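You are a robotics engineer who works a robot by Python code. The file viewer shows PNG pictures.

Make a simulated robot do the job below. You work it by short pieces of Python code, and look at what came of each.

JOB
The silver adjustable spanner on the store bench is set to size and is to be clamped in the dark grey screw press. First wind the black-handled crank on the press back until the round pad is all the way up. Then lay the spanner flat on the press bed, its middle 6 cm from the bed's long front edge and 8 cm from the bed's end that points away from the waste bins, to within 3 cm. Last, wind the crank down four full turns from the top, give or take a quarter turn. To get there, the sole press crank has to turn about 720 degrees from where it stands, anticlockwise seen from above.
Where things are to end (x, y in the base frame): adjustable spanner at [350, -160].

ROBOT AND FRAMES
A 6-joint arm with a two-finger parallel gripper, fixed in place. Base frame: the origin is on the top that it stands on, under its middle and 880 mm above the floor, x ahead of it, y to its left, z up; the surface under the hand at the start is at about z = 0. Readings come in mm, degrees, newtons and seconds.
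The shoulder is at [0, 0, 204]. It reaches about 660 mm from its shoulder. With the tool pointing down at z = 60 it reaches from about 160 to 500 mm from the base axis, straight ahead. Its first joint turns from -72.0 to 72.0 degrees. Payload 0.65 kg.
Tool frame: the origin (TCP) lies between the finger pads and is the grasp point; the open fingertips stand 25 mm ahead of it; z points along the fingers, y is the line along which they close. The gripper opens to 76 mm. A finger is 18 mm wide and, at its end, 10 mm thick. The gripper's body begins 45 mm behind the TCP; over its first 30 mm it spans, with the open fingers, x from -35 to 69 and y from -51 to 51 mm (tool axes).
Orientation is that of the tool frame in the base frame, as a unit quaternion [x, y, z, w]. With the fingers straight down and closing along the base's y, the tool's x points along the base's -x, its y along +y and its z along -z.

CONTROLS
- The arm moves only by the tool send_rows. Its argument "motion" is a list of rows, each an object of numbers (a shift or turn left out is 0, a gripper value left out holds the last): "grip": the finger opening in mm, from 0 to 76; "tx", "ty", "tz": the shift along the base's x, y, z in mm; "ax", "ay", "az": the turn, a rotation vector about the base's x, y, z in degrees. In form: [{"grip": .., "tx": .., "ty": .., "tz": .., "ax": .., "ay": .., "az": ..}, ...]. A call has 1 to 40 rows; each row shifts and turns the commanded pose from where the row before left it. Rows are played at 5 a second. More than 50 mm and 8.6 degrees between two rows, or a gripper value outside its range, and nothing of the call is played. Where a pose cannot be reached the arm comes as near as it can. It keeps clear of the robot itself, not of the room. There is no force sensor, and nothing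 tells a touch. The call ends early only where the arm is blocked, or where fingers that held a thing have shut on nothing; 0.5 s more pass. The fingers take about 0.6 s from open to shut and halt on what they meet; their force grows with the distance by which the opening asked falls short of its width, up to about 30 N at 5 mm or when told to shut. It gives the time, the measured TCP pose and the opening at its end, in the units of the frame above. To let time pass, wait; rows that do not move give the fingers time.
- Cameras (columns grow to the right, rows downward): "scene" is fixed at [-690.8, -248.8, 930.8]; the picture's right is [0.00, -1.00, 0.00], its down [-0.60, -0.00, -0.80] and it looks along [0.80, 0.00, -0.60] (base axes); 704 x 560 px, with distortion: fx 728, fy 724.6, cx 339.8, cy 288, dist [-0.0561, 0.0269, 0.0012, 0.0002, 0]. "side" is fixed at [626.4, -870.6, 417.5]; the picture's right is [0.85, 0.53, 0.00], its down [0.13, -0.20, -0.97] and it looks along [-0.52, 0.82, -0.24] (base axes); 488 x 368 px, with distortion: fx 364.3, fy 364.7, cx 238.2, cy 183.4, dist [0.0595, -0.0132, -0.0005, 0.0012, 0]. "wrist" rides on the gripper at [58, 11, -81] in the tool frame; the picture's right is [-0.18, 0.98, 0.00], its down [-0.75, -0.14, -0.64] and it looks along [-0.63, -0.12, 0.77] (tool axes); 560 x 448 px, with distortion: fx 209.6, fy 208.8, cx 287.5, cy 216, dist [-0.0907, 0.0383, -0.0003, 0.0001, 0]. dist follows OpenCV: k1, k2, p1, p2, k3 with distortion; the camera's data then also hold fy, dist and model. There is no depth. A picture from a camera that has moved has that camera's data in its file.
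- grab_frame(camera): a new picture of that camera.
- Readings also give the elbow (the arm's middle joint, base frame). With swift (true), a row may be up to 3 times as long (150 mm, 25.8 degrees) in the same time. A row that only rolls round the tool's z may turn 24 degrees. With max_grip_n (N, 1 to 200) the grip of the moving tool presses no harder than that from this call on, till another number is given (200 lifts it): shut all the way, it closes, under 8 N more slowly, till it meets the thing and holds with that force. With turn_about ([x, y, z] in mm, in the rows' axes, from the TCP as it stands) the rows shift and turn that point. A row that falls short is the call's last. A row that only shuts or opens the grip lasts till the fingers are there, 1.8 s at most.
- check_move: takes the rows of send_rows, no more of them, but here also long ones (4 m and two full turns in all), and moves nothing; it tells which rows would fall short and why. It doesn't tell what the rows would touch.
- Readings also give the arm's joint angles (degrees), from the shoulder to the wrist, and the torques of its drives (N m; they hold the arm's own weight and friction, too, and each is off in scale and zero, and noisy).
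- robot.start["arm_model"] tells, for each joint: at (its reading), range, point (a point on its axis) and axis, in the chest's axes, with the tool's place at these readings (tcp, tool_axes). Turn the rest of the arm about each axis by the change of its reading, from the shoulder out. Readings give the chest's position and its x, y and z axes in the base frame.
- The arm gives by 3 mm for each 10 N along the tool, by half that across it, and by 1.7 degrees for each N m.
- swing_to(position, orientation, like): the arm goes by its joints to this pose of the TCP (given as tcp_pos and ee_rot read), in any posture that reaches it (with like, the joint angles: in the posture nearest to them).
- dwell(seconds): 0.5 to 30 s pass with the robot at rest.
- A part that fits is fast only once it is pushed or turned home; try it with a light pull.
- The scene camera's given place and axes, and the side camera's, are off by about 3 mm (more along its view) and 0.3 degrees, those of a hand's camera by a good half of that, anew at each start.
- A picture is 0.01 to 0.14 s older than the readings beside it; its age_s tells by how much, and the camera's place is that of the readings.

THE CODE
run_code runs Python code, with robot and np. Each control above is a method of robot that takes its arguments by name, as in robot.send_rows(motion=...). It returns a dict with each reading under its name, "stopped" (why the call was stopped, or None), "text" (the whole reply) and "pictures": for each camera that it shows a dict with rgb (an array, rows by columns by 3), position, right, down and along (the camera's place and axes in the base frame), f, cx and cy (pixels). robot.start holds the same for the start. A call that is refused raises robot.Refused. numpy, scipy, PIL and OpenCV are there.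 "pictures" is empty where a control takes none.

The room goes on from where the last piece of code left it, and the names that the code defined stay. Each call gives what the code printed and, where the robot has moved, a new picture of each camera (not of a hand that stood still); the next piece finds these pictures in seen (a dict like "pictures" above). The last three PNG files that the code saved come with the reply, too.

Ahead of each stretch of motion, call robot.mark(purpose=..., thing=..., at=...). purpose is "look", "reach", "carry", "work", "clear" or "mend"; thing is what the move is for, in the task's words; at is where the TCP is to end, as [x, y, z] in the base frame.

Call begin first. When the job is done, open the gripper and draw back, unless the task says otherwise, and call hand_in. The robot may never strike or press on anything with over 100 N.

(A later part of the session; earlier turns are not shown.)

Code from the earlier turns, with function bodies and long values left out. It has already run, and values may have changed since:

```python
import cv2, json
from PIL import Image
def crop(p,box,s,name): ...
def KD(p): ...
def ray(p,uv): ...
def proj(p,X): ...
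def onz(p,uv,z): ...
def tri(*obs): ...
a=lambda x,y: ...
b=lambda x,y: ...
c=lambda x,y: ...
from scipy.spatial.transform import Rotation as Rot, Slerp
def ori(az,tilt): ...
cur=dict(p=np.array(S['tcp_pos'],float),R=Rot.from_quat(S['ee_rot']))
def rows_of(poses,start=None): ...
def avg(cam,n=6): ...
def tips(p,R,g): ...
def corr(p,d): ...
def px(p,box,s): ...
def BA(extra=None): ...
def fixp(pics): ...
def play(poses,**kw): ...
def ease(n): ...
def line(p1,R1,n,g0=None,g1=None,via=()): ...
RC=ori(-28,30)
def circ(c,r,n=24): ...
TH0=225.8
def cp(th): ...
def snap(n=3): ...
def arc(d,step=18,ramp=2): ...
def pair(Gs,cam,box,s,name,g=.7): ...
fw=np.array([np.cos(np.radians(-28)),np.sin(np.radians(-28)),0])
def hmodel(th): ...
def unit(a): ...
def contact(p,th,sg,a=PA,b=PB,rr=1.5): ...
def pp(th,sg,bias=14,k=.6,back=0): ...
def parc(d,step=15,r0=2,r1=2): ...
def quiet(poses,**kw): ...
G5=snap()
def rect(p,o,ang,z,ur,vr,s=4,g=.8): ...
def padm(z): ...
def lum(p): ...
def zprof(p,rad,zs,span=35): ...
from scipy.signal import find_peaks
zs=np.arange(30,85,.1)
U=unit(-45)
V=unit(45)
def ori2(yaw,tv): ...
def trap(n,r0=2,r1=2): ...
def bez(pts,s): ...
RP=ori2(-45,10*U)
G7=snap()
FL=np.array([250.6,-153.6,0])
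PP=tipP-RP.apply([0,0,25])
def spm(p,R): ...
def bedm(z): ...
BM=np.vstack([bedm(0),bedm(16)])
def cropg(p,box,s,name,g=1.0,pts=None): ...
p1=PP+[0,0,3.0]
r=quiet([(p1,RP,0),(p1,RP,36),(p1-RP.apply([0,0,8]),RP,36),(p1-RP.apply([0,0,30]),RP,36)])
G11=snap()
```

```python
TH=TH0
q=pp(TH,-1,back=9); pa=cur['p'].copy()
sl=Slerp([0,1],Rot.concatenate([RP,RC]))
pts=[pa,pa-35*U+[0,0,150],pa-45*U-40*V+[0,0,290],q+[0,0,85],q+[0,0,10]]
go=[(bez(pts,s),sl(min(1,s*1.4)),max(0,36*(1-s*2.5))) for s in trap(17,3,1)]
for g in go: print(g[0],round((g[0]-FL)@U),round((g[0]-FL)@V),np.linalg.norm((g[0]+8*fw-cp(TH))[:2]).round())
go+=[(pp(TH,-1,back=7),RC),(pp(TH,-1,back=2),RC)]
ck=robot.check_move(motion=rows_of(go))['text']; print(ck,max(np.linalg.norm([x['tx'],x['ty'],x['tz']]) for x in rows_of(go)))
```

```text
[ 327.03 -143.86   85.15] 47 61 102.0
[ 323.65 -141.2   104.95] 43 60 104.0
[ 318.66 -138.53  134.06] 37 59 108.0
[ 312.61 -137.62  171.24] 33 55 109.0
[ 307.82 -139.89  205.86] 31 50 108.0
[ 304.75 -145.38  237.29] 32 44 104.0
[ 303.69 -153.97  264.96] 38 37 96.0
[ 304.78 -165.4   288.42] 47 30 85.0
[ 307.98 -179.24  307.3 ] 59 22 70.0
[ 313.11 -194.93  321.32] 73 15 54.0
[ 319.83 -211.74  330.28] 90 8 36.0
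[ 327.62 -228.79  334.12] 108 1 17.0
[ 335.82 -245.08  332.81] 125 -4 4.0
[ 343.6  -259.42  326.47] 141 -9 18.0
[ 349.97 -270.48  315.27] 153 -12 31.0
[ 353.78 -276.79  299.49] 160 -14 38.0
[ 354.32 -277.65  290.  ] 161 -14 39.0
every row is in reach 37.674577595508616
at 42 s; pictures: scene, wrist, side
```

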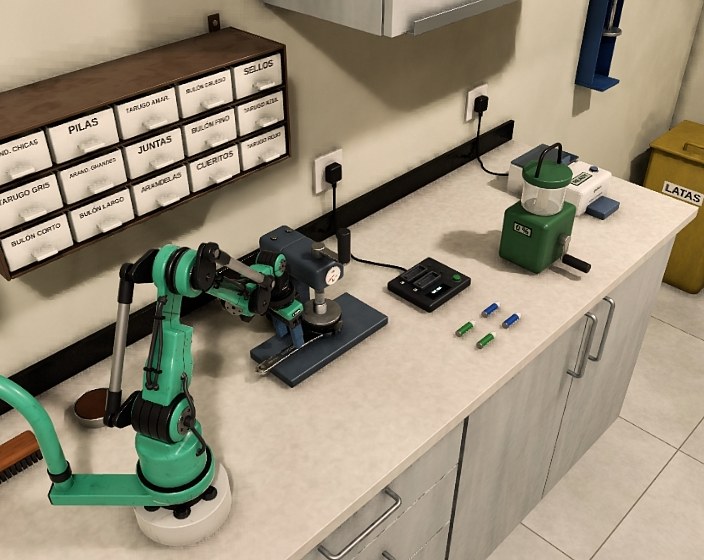

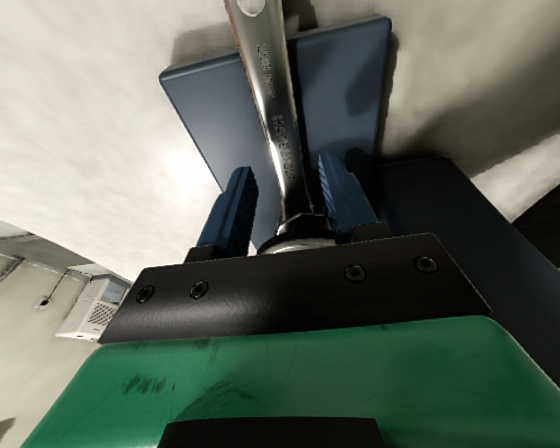

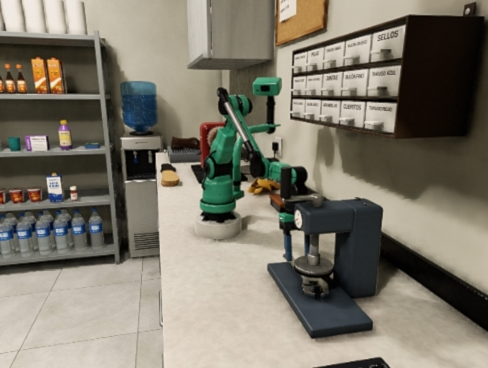

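```python
robot.mark(purpose='reach',thing='black-handled crank',at=pp(TH,-1,back=2).tolist())
r=quiet(go); print(r['stopped'],r['finger_gap'],r['joint torques'],np.array(r['tcp_pos'])-cur['p'])
if not r['stopped'] and r['finger_gap']<2:
    robot.mark(purpose='work',thing='black-handled crank',at=pp(TH-360,-1).tolist())
    r=play(parc(-360,16,3,1))
    if not r['stopped']: TH-=360
G12=snap()
cropg(G12['wrist'],(160,0,400,260),4,'a.png',.6,hmodel(TH))
pair([G11,G12],'side',(280,155,350,305),7,'b.png')
```

```text
None 0.0 [-0.3, -6.21, 0.06, -5.08, 0.06, 0.09, 0.01] [-0.43 -1.   -0.7 ]
time: 51.3
tcp_pos: [348.3, -271.8, 279.1]
ee_rot: [0.235, 0.937, -0.06, 0.253]
finger_gap: 0.0
joint angles: [40.2, 18.2, 0.0, 81.9, 7.1, 60.6, -13.9]
joint torques: [0.31, -5.86, -0.01, -4.63, -0.02, 0.19, -0.04]
elbow: [48.5, -39.6, 392.9]
joints allow a turn about the tool's z of: [180.0, -150.0]
chest position: [0.1, 1.1, 204.0]
chest axes: [[1.0, 0.0, 0.0], [0.0, 1.0, 0.0], [0.0, 0.0, 1.0]] 
aim [ 349.58 -270.01  280.  ] err [-1.28 -1.79 -0.9 ] rot err [ 0.27 -0.29 -0.06]
at 51 s; pictures: scene, wrist, side, a.png, b.png
```

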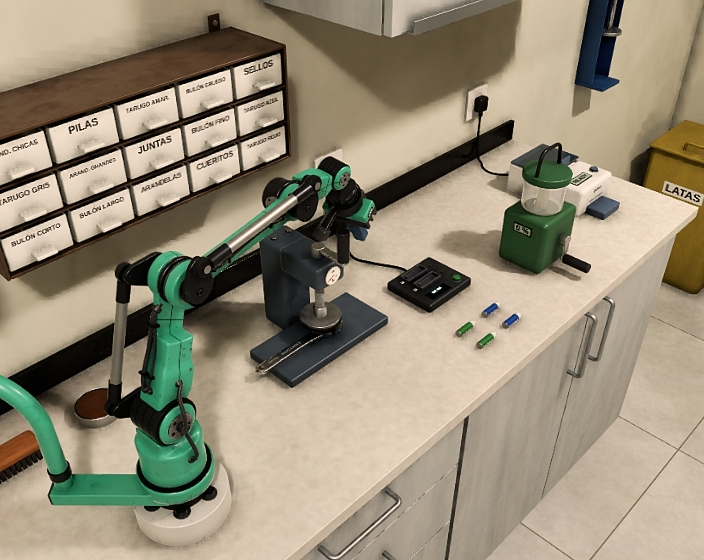

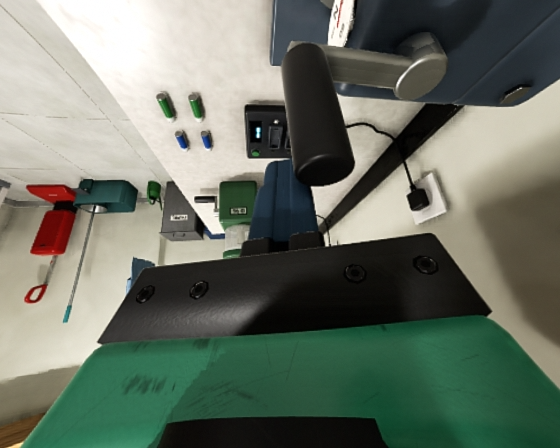

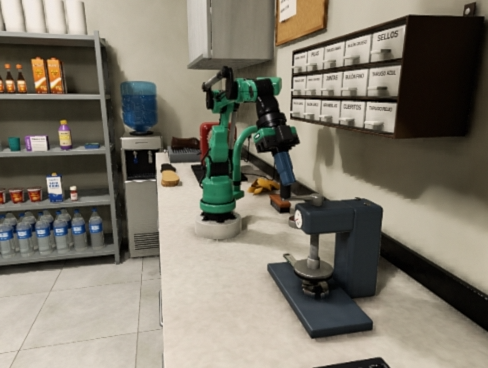

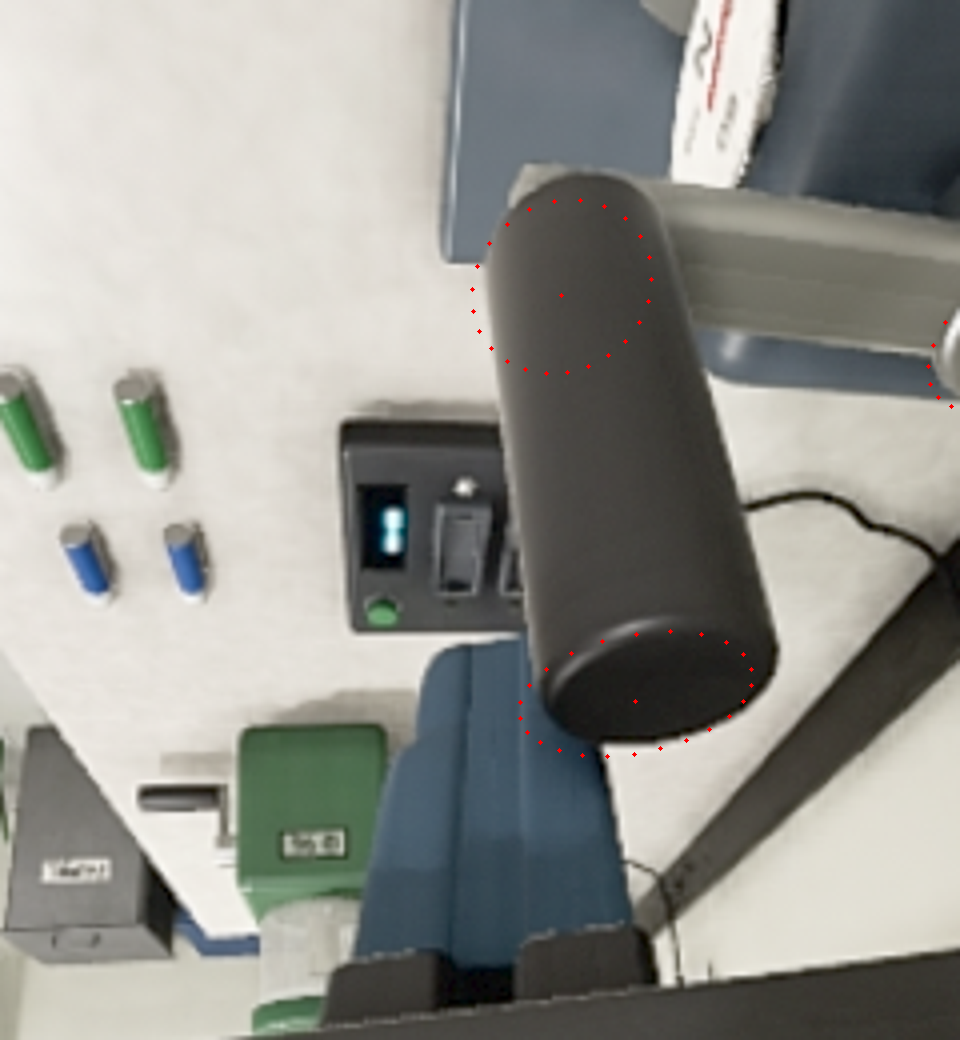

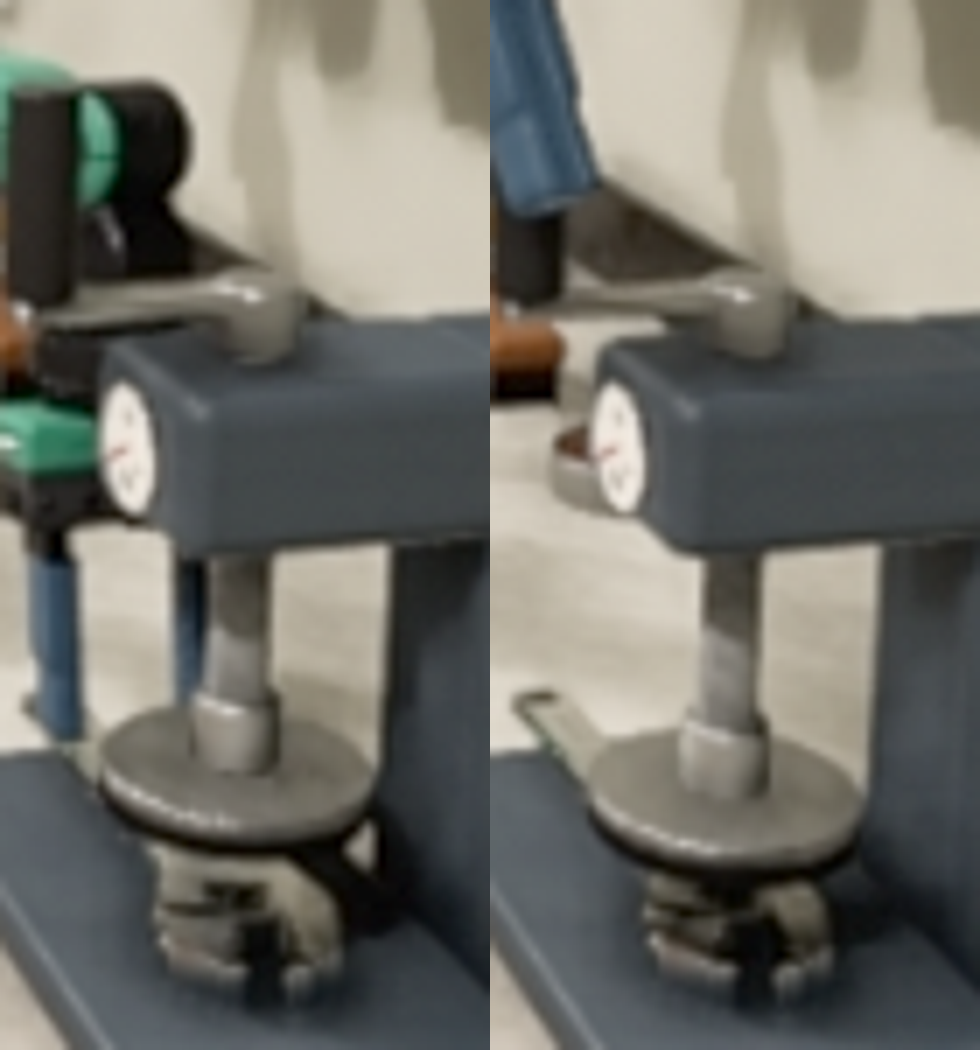

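```python
robot.mark(purpose='work',thing='black-handled crank',at=pp(TH-720,-1).tolist())
r=play(parc(-720,18.5,1,1))
if not r['stopped']: TH-=720
G13=snap()
def padz(G):
    out=[]
    for cam in ('scene','side'):
        g=np.gradient(zprof(G[cam],40,zs,25),zs); out.append([(round(float(zs[i]),1),round(float(g[i]),2)) for i in find_peaks(g,height=.04)[0]])
    return out
print(padz(G11),padz(G12),padz(G13))
pair([G12,G13],'side',(280,155,350,305),7,'a.png');pair([G12,G13],'scene',(295,235,365,345),8,'b.png')
```

```text
time: 59.6
tcp_pos: [349.8, -270.4, 279.0]
ee_rot: [0.235, 0.937, -0.06, 0.253]
finger_gap: 0.0
joint angles: [40.1, 18.1, 0.0, 81.7, 7.1, 60.6, -13.8]
joint torques: [0.43, -6.02, 0.06, -4.66, -0.11, 0.26, -0.04]
elbow: [48.1, -39.8, 397.2]
joints allow a turn about the tool's z of: [180.0, -150.0]
chest position: [0.1, 1.1, 204.0]
chest axes: [[1.0, 0.0, 0.0], [0.0, 1.0, 0.0], [0.0, 0.0, 1.0]] 
aim [ 349.58 -270.01  280.  ] err [ 0.22 -0.39 -1.  ] rot err [ 0.27 -0.29 -0.06]
[[(69.9, 0.12)], [(54.7, 0.05), (70.2, 0.07)]] [[(57.7, 0.04), (62.3, 0.19)], [(62.6, 0.09)]] [[(46.2, 0.15)], [(47.4, 0.1), (82.0, 0.04)]]
at 60 s; pictures: scene, wrist, side, a.png, b.png
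```

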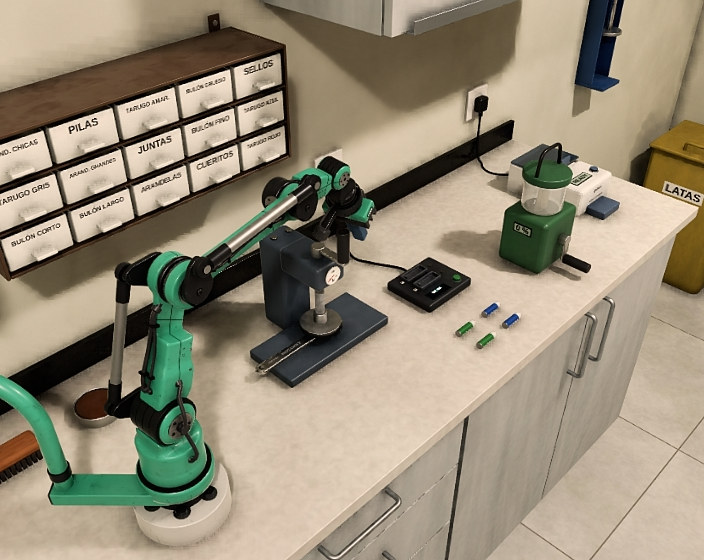

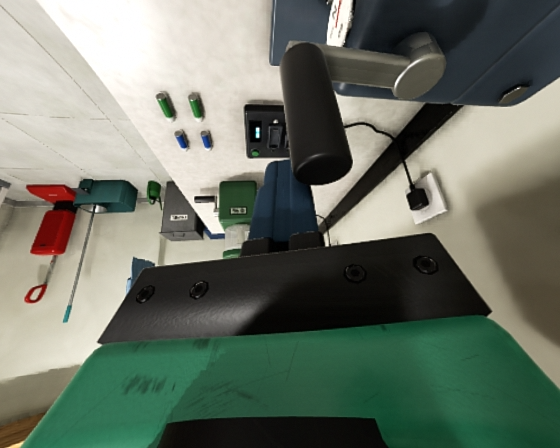

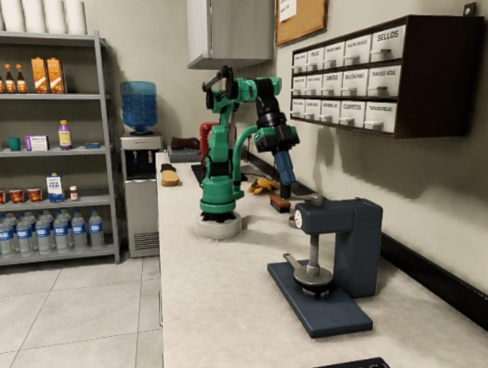

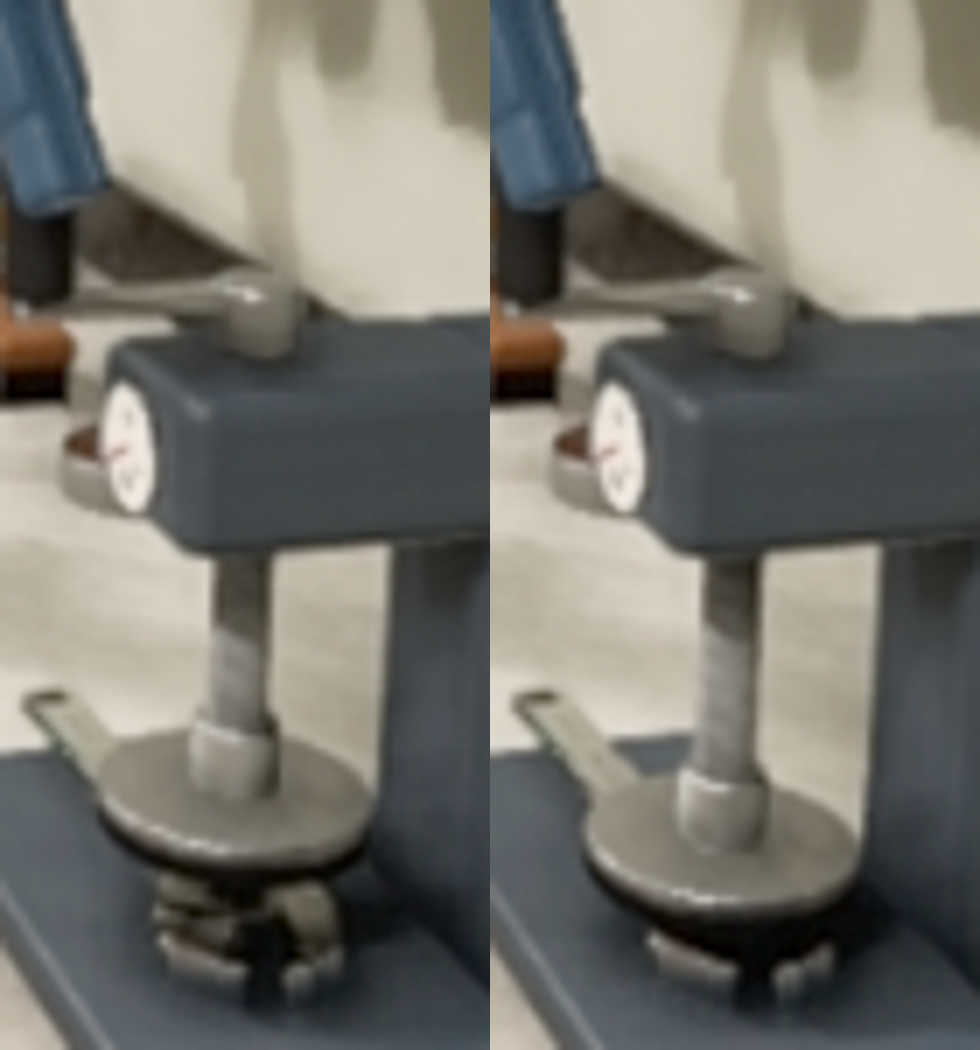

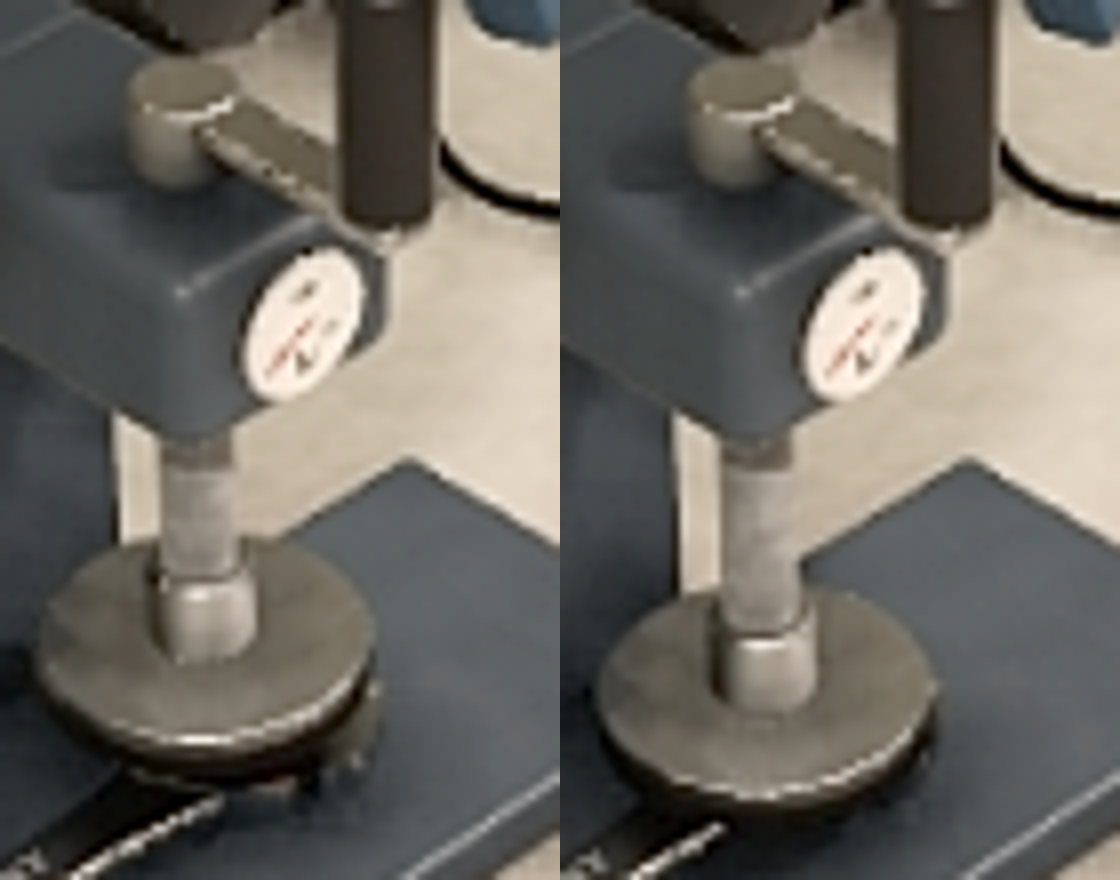

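```python
def load(r): t=r['joint torques']; return np.hypot(t[4],t[5]+.25)/.16
robot.mark(purpose='work',thing='black-handled crank',at=pp(TH-240,-1).tolist())
for d,st in ((-140,14),(-50,10),(-50,10)):
    r=quiet(parc(d,st,0,1))
    if r['stopped']: print(r['text']); break
    TH+=d; G14=snap(1); print(round((TH0-TH)/360,2),r['joint torques'],round(load(r),1),padz(G14))
    if load(r)>13: break
pair([G13,G14],'side',(280,155,350,305),7,'a.png');pair([G13,G14],'scene',(295,235,365,345),8,'b.png')
```

```text
3.39 [0.14, -3.17, 0.03, -4.99, 0.07, -0.76, -0.01] 3.2 [[(42.9, 0.14)], [(43.7, 0.1)]]
3.53 [-0.58, -5.06, 0.07, -4.32, 0.18, -1.04, -0.06] 5.1 [[(42.2, 0.12)], [(42.9, 0.09)]]
3.67 [1.93, -6.49, 0.03, -4.25, -0.38, -0.31, -0.02] 2.4 [[(42.2, 0.12)], [(42.9, 0.09)]]
at 65 s; pictures: scene, wrist, side, a.png, b.png
```

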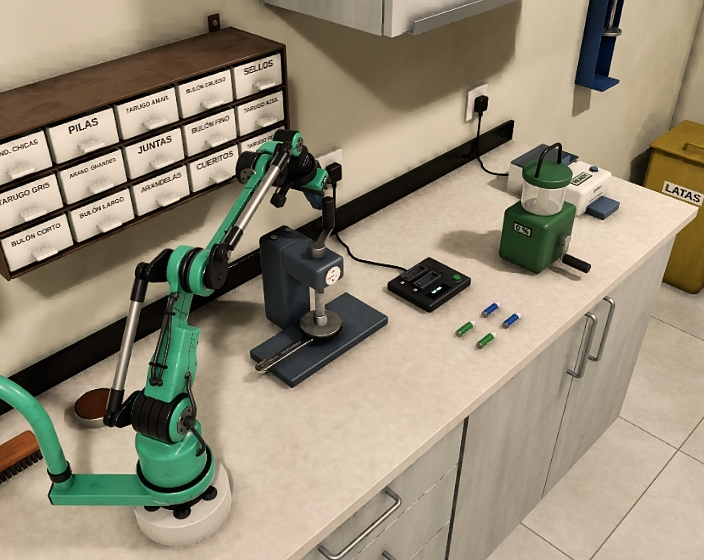

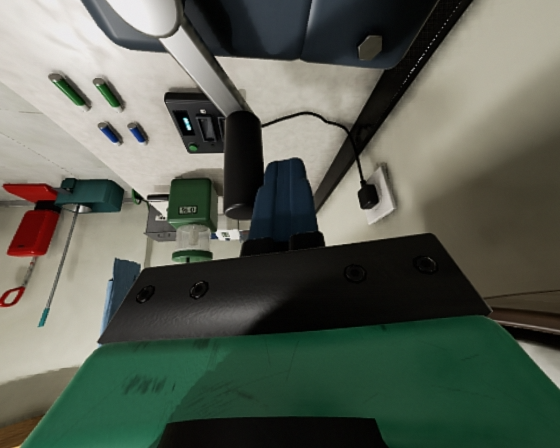

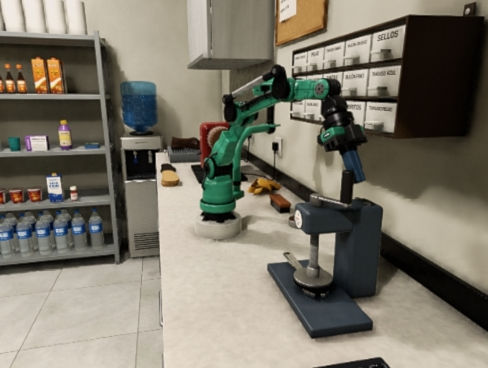

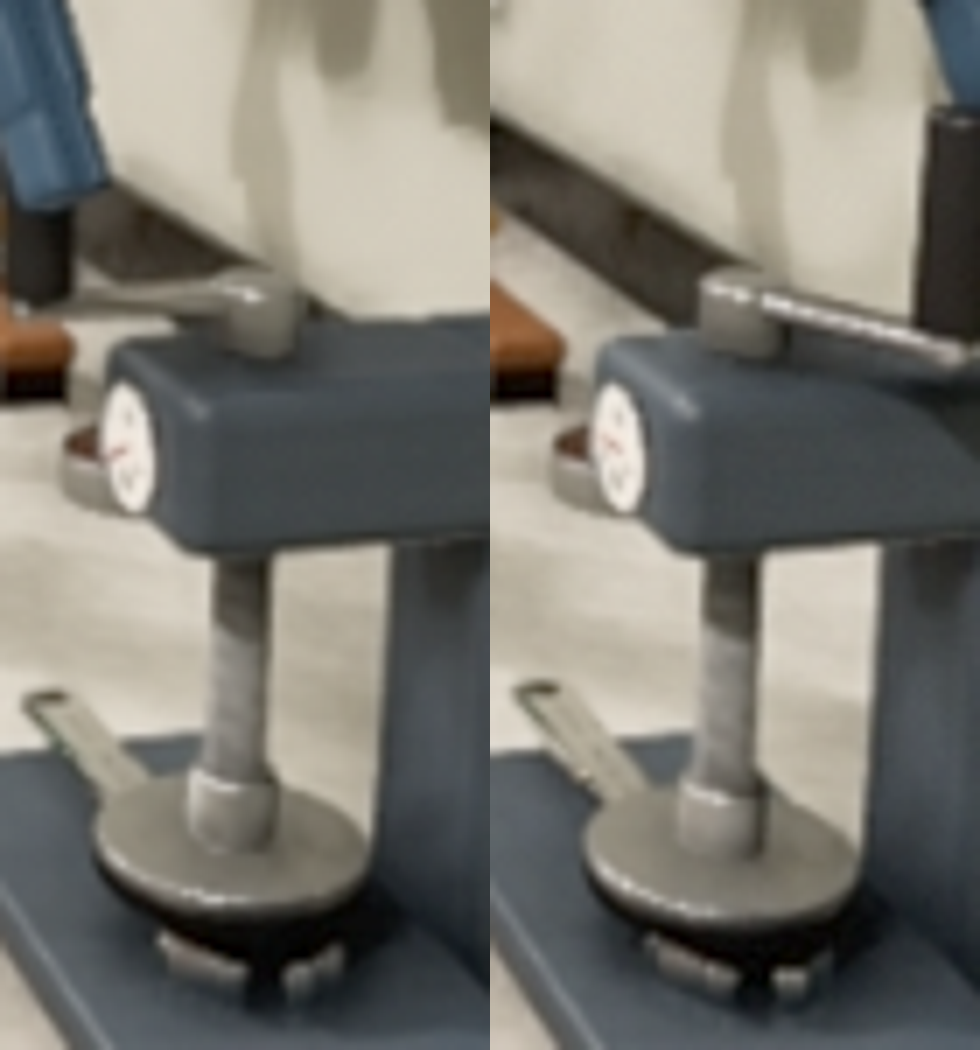

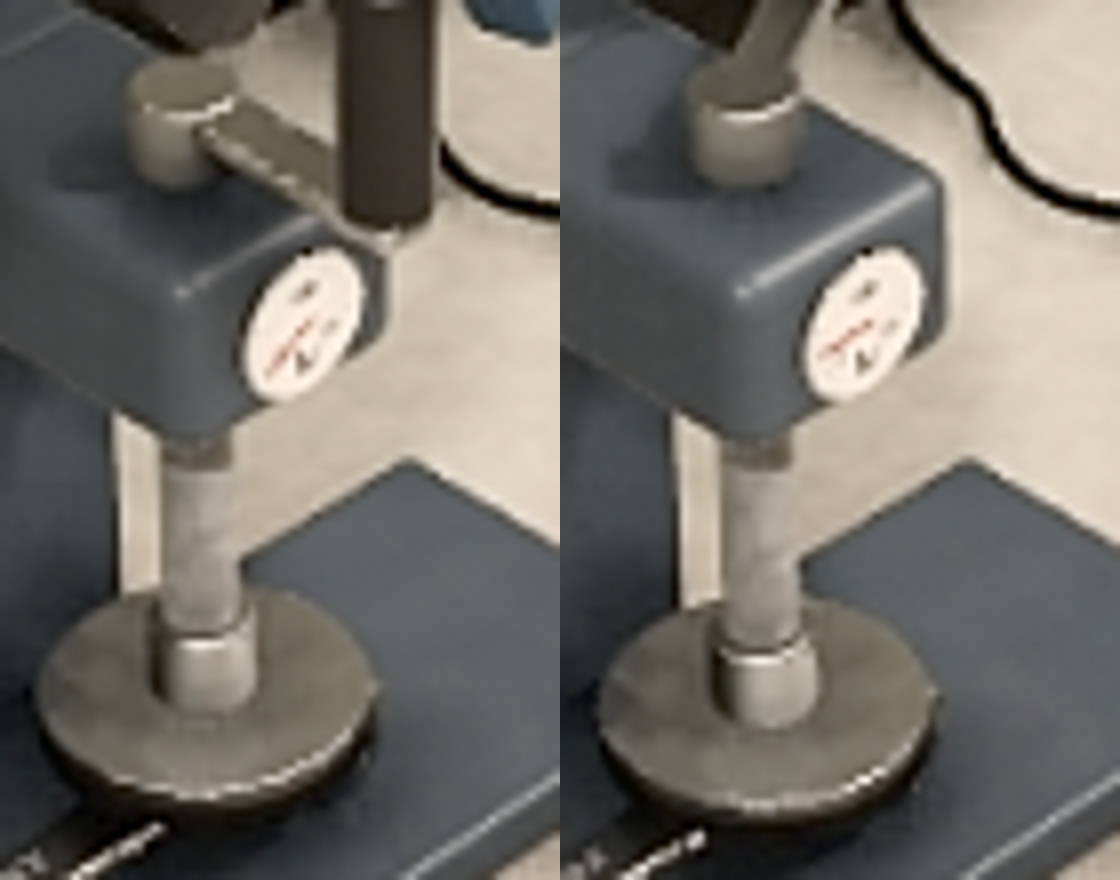

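```python
robot.mark(purpose='work',thing='black-handled crank',at=pp(TH-119,-1).tolist())
r=play(parc(-119,11,1,2))
if not r['stopped']: TH-=119
G15=snap(); print(round((TH0-TH)/360,3),round(load(r),1),padz(G15))
pair([G13,G15],'side',(280,155,350,305),7,'a.png');pair([G13,G15],'scene',(295,235,365,345),8,'b.png')
```

```text
time: 68.3
tcp_pos: [350.1, -272.5, 279.7]
ee_rot: [0.235, 0.936, -0.063, 0.254]
finger_gap: 0.0
joint angles: [40.2, 18.8, 0.0, 81.6, 7.1, 60.5, -13.8]
joint torques: [0.26, -6.74, 0.13, -4.8, -0.08, 0.29, -0.03]
elbow: [48.4, -40.7, 392.1]
joints allow a turn about the tool's z of: [180.0, -150.0]
chest position: [0.1, 1.1, 204.0]
chest axes: [[1.0, 0.0, 0.0], [0.0, 1.0, 0.0], [0.0, 0.0, 1.0]] 
aim [ 350.68 -270.57  280.  ] err [-0.58 -1.93 -0.3 ] rot err [-0.09 -0.34 -0.17]
3.997 3.4 [[(42.1, 0.12)], [(42.9, 0.09)]]
at 68 s; pictures: scene, wrist, side, a.png, b.png
```

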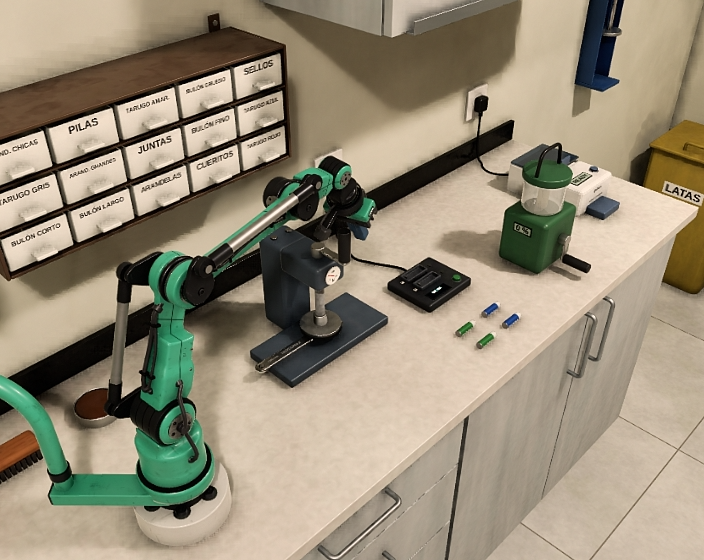

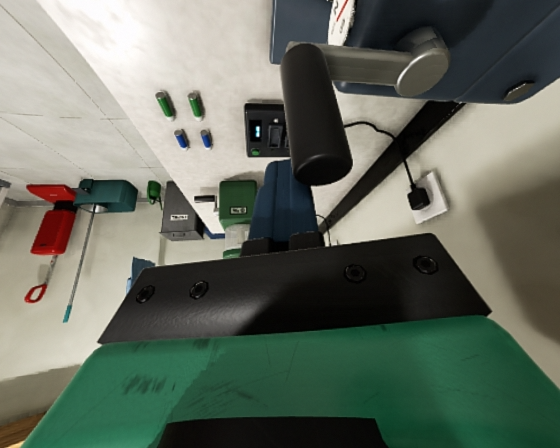

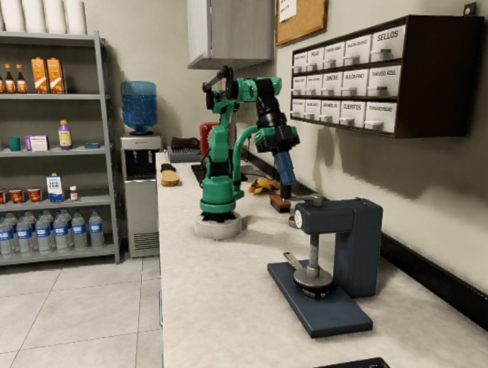

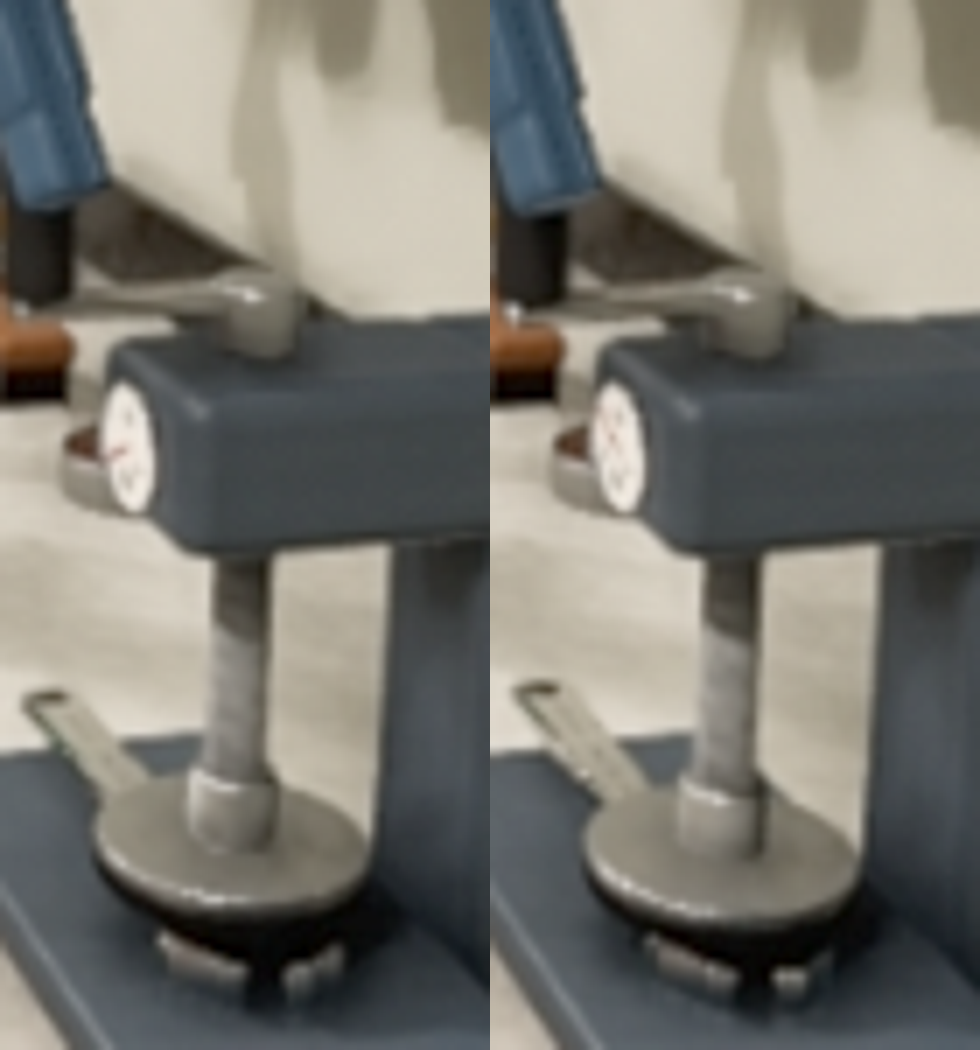

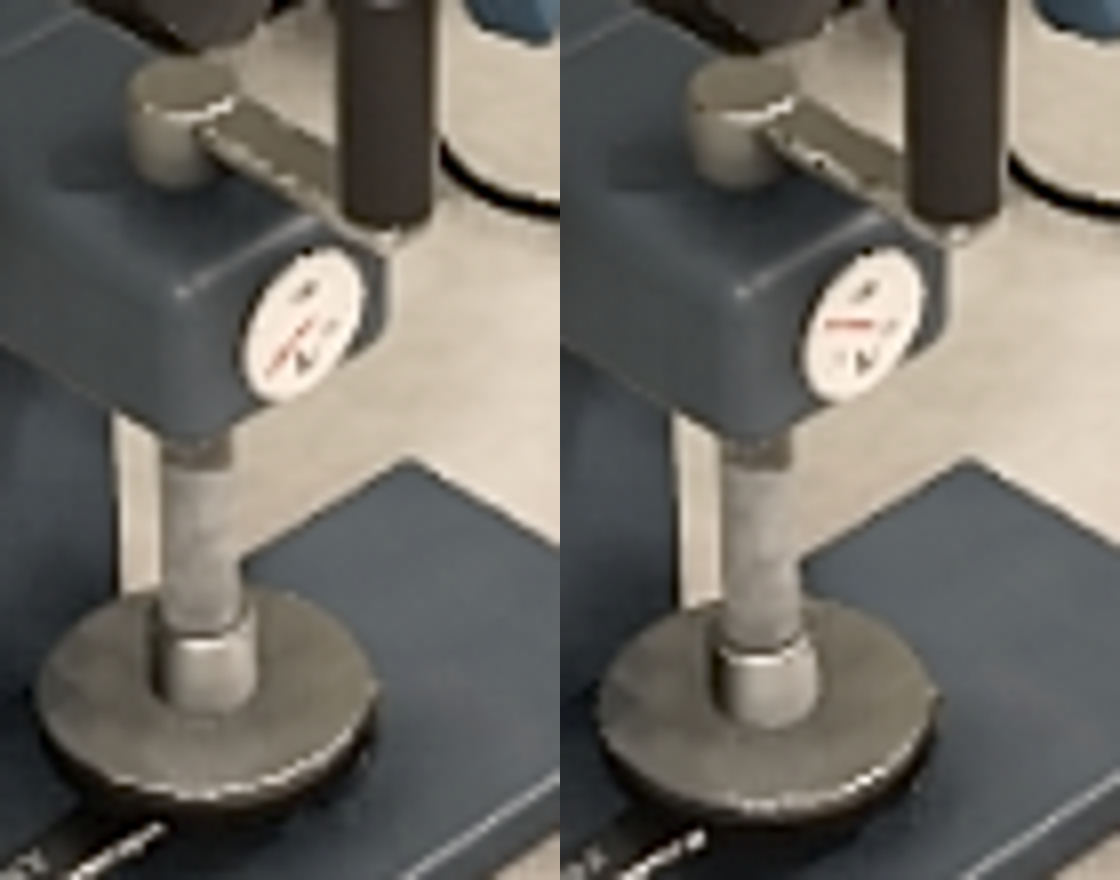

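```python
pa=cur['p'].copy(); pe=np.array([280,-250,375.])
robot.mark(purpose='clear',thing='black-handled crank',at=pe.tolist())
go=[(bez([pa,pa+10*unit(-50)+[0,0,40],pa+[0,0,90],pe],s),RC,76*min(1,max(0,(s-.35)/.45))) for s in ease(9)]
r=play(go)
G16=snap()
pair([G11,G15,G16],'scene',(295,220,365,345),6,'a.png')
Image.fromarray(np.vstack([rect(G16[k],FL,-45,29,(-50,200),(-10,125),g=.5) for k in ('scene','side')])).save('b.png')
```

```text
time: 70.6
tcp_pos: [279.6, -249.7, 375.5]
ee_rot: [0.235, 0.937, -0.061, 0.252]
finger_gap: 75.4
joint angles: [45.8, 9.8, 0.0, 54.2, 10.2, 61.7, -20.2]
joint torques: [0.22, -4.12, 0.16, -4.14, 0.11, -0.18, -0.04]
elbow: [22.4, -25.9, 399.2]
joints allow a turn about the tool's z of: [190.0, -150.0]
chest position: [0.1, 1.1, 204.0]
chest axes: [[1.0, 0.0, 0.0], [0.0, 1.0, 0.0], [0.0, 0.0, 1.0]] 
aim [ 280. -250.  375.] err [-0.4  0.3  0.5] rot err [ 0.19 -0.15 -0.1 ]
at 71 s; pictures: scene, wrist, side, a.png, b.png
```

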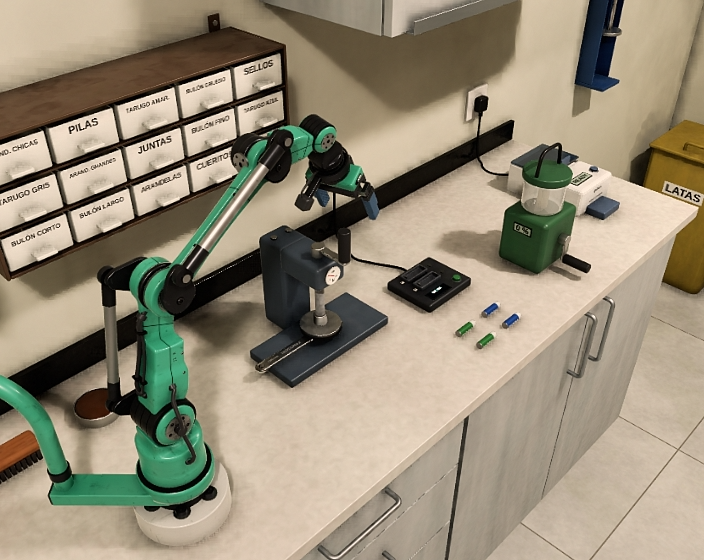

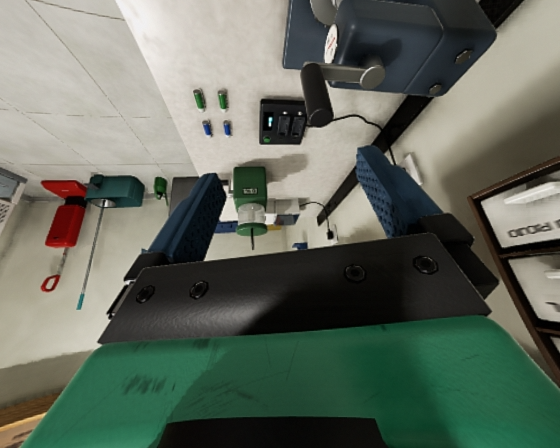

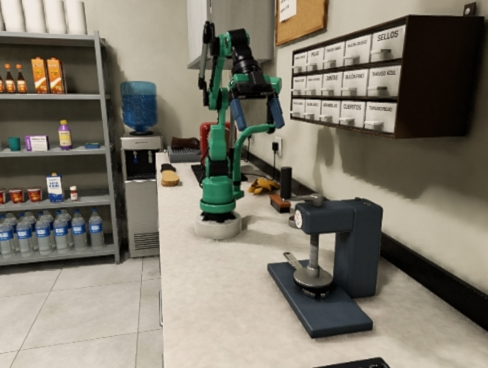

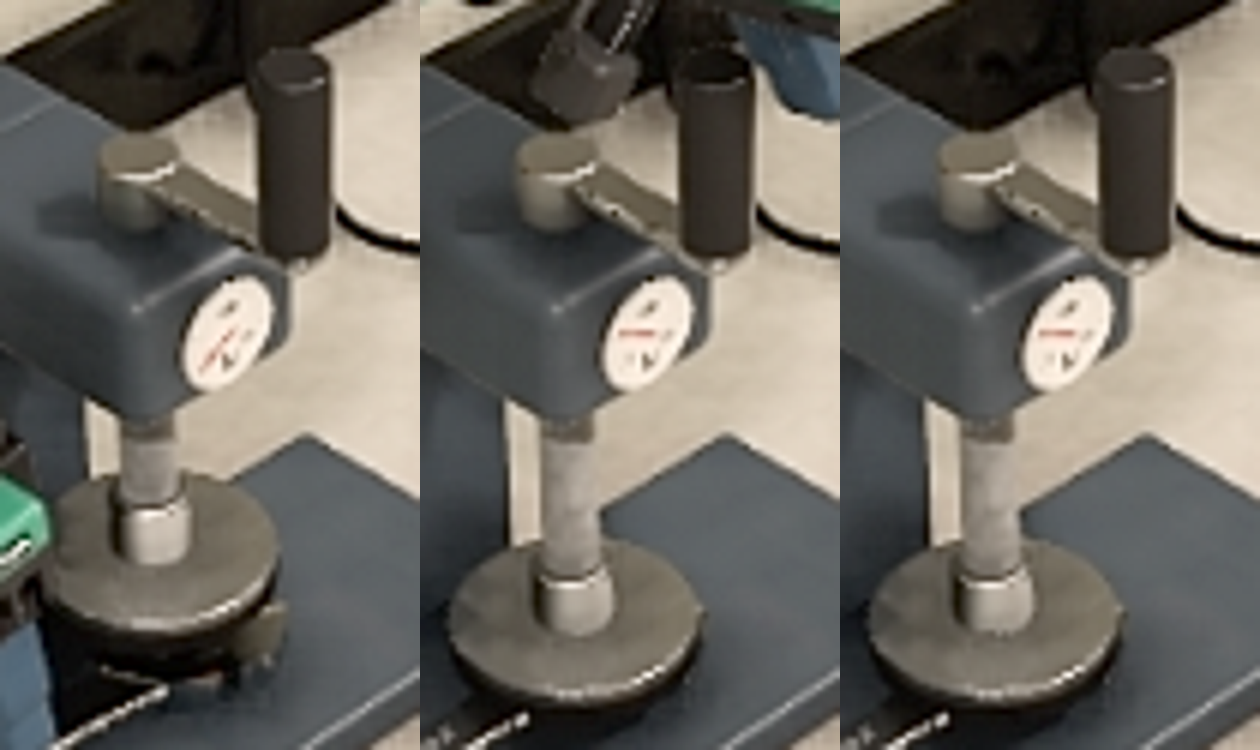

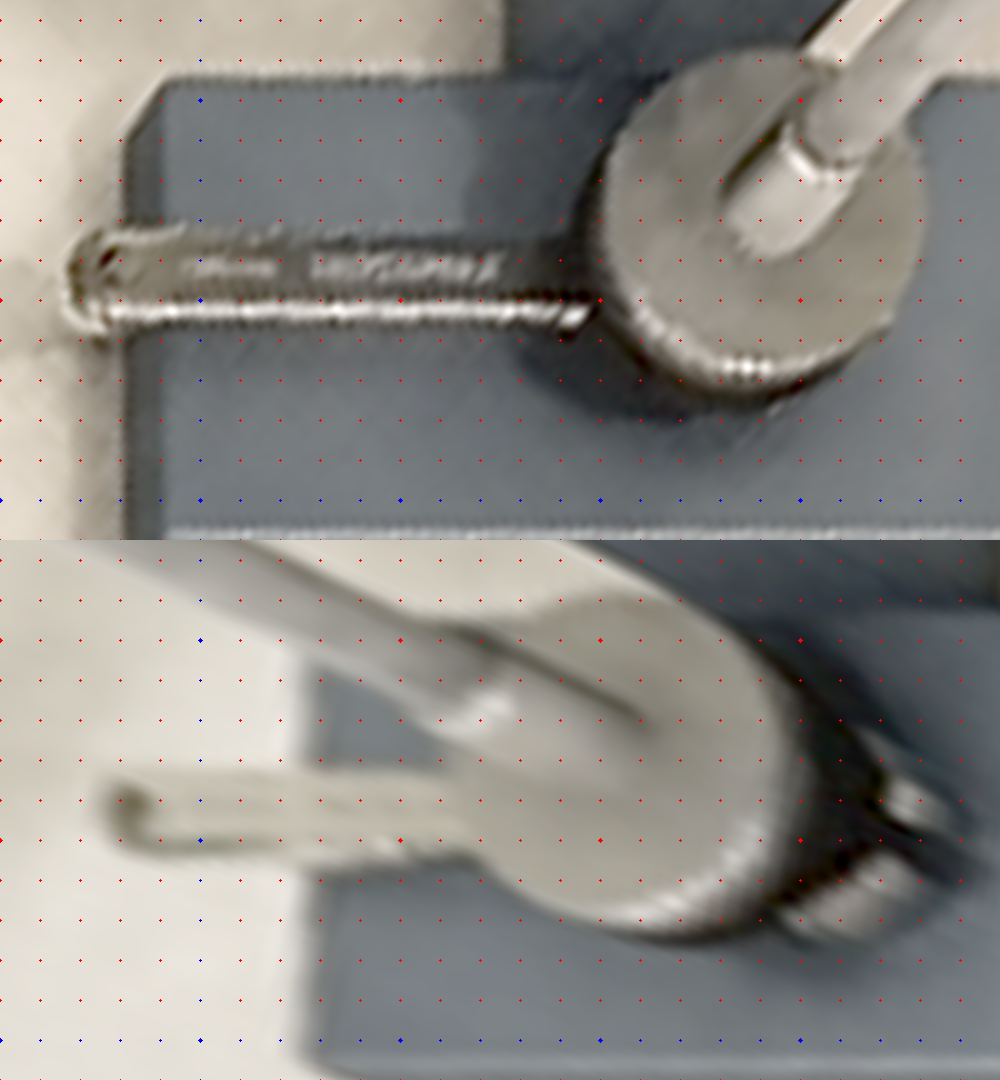

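Request:
hand_in()

```text
Handed in.
```

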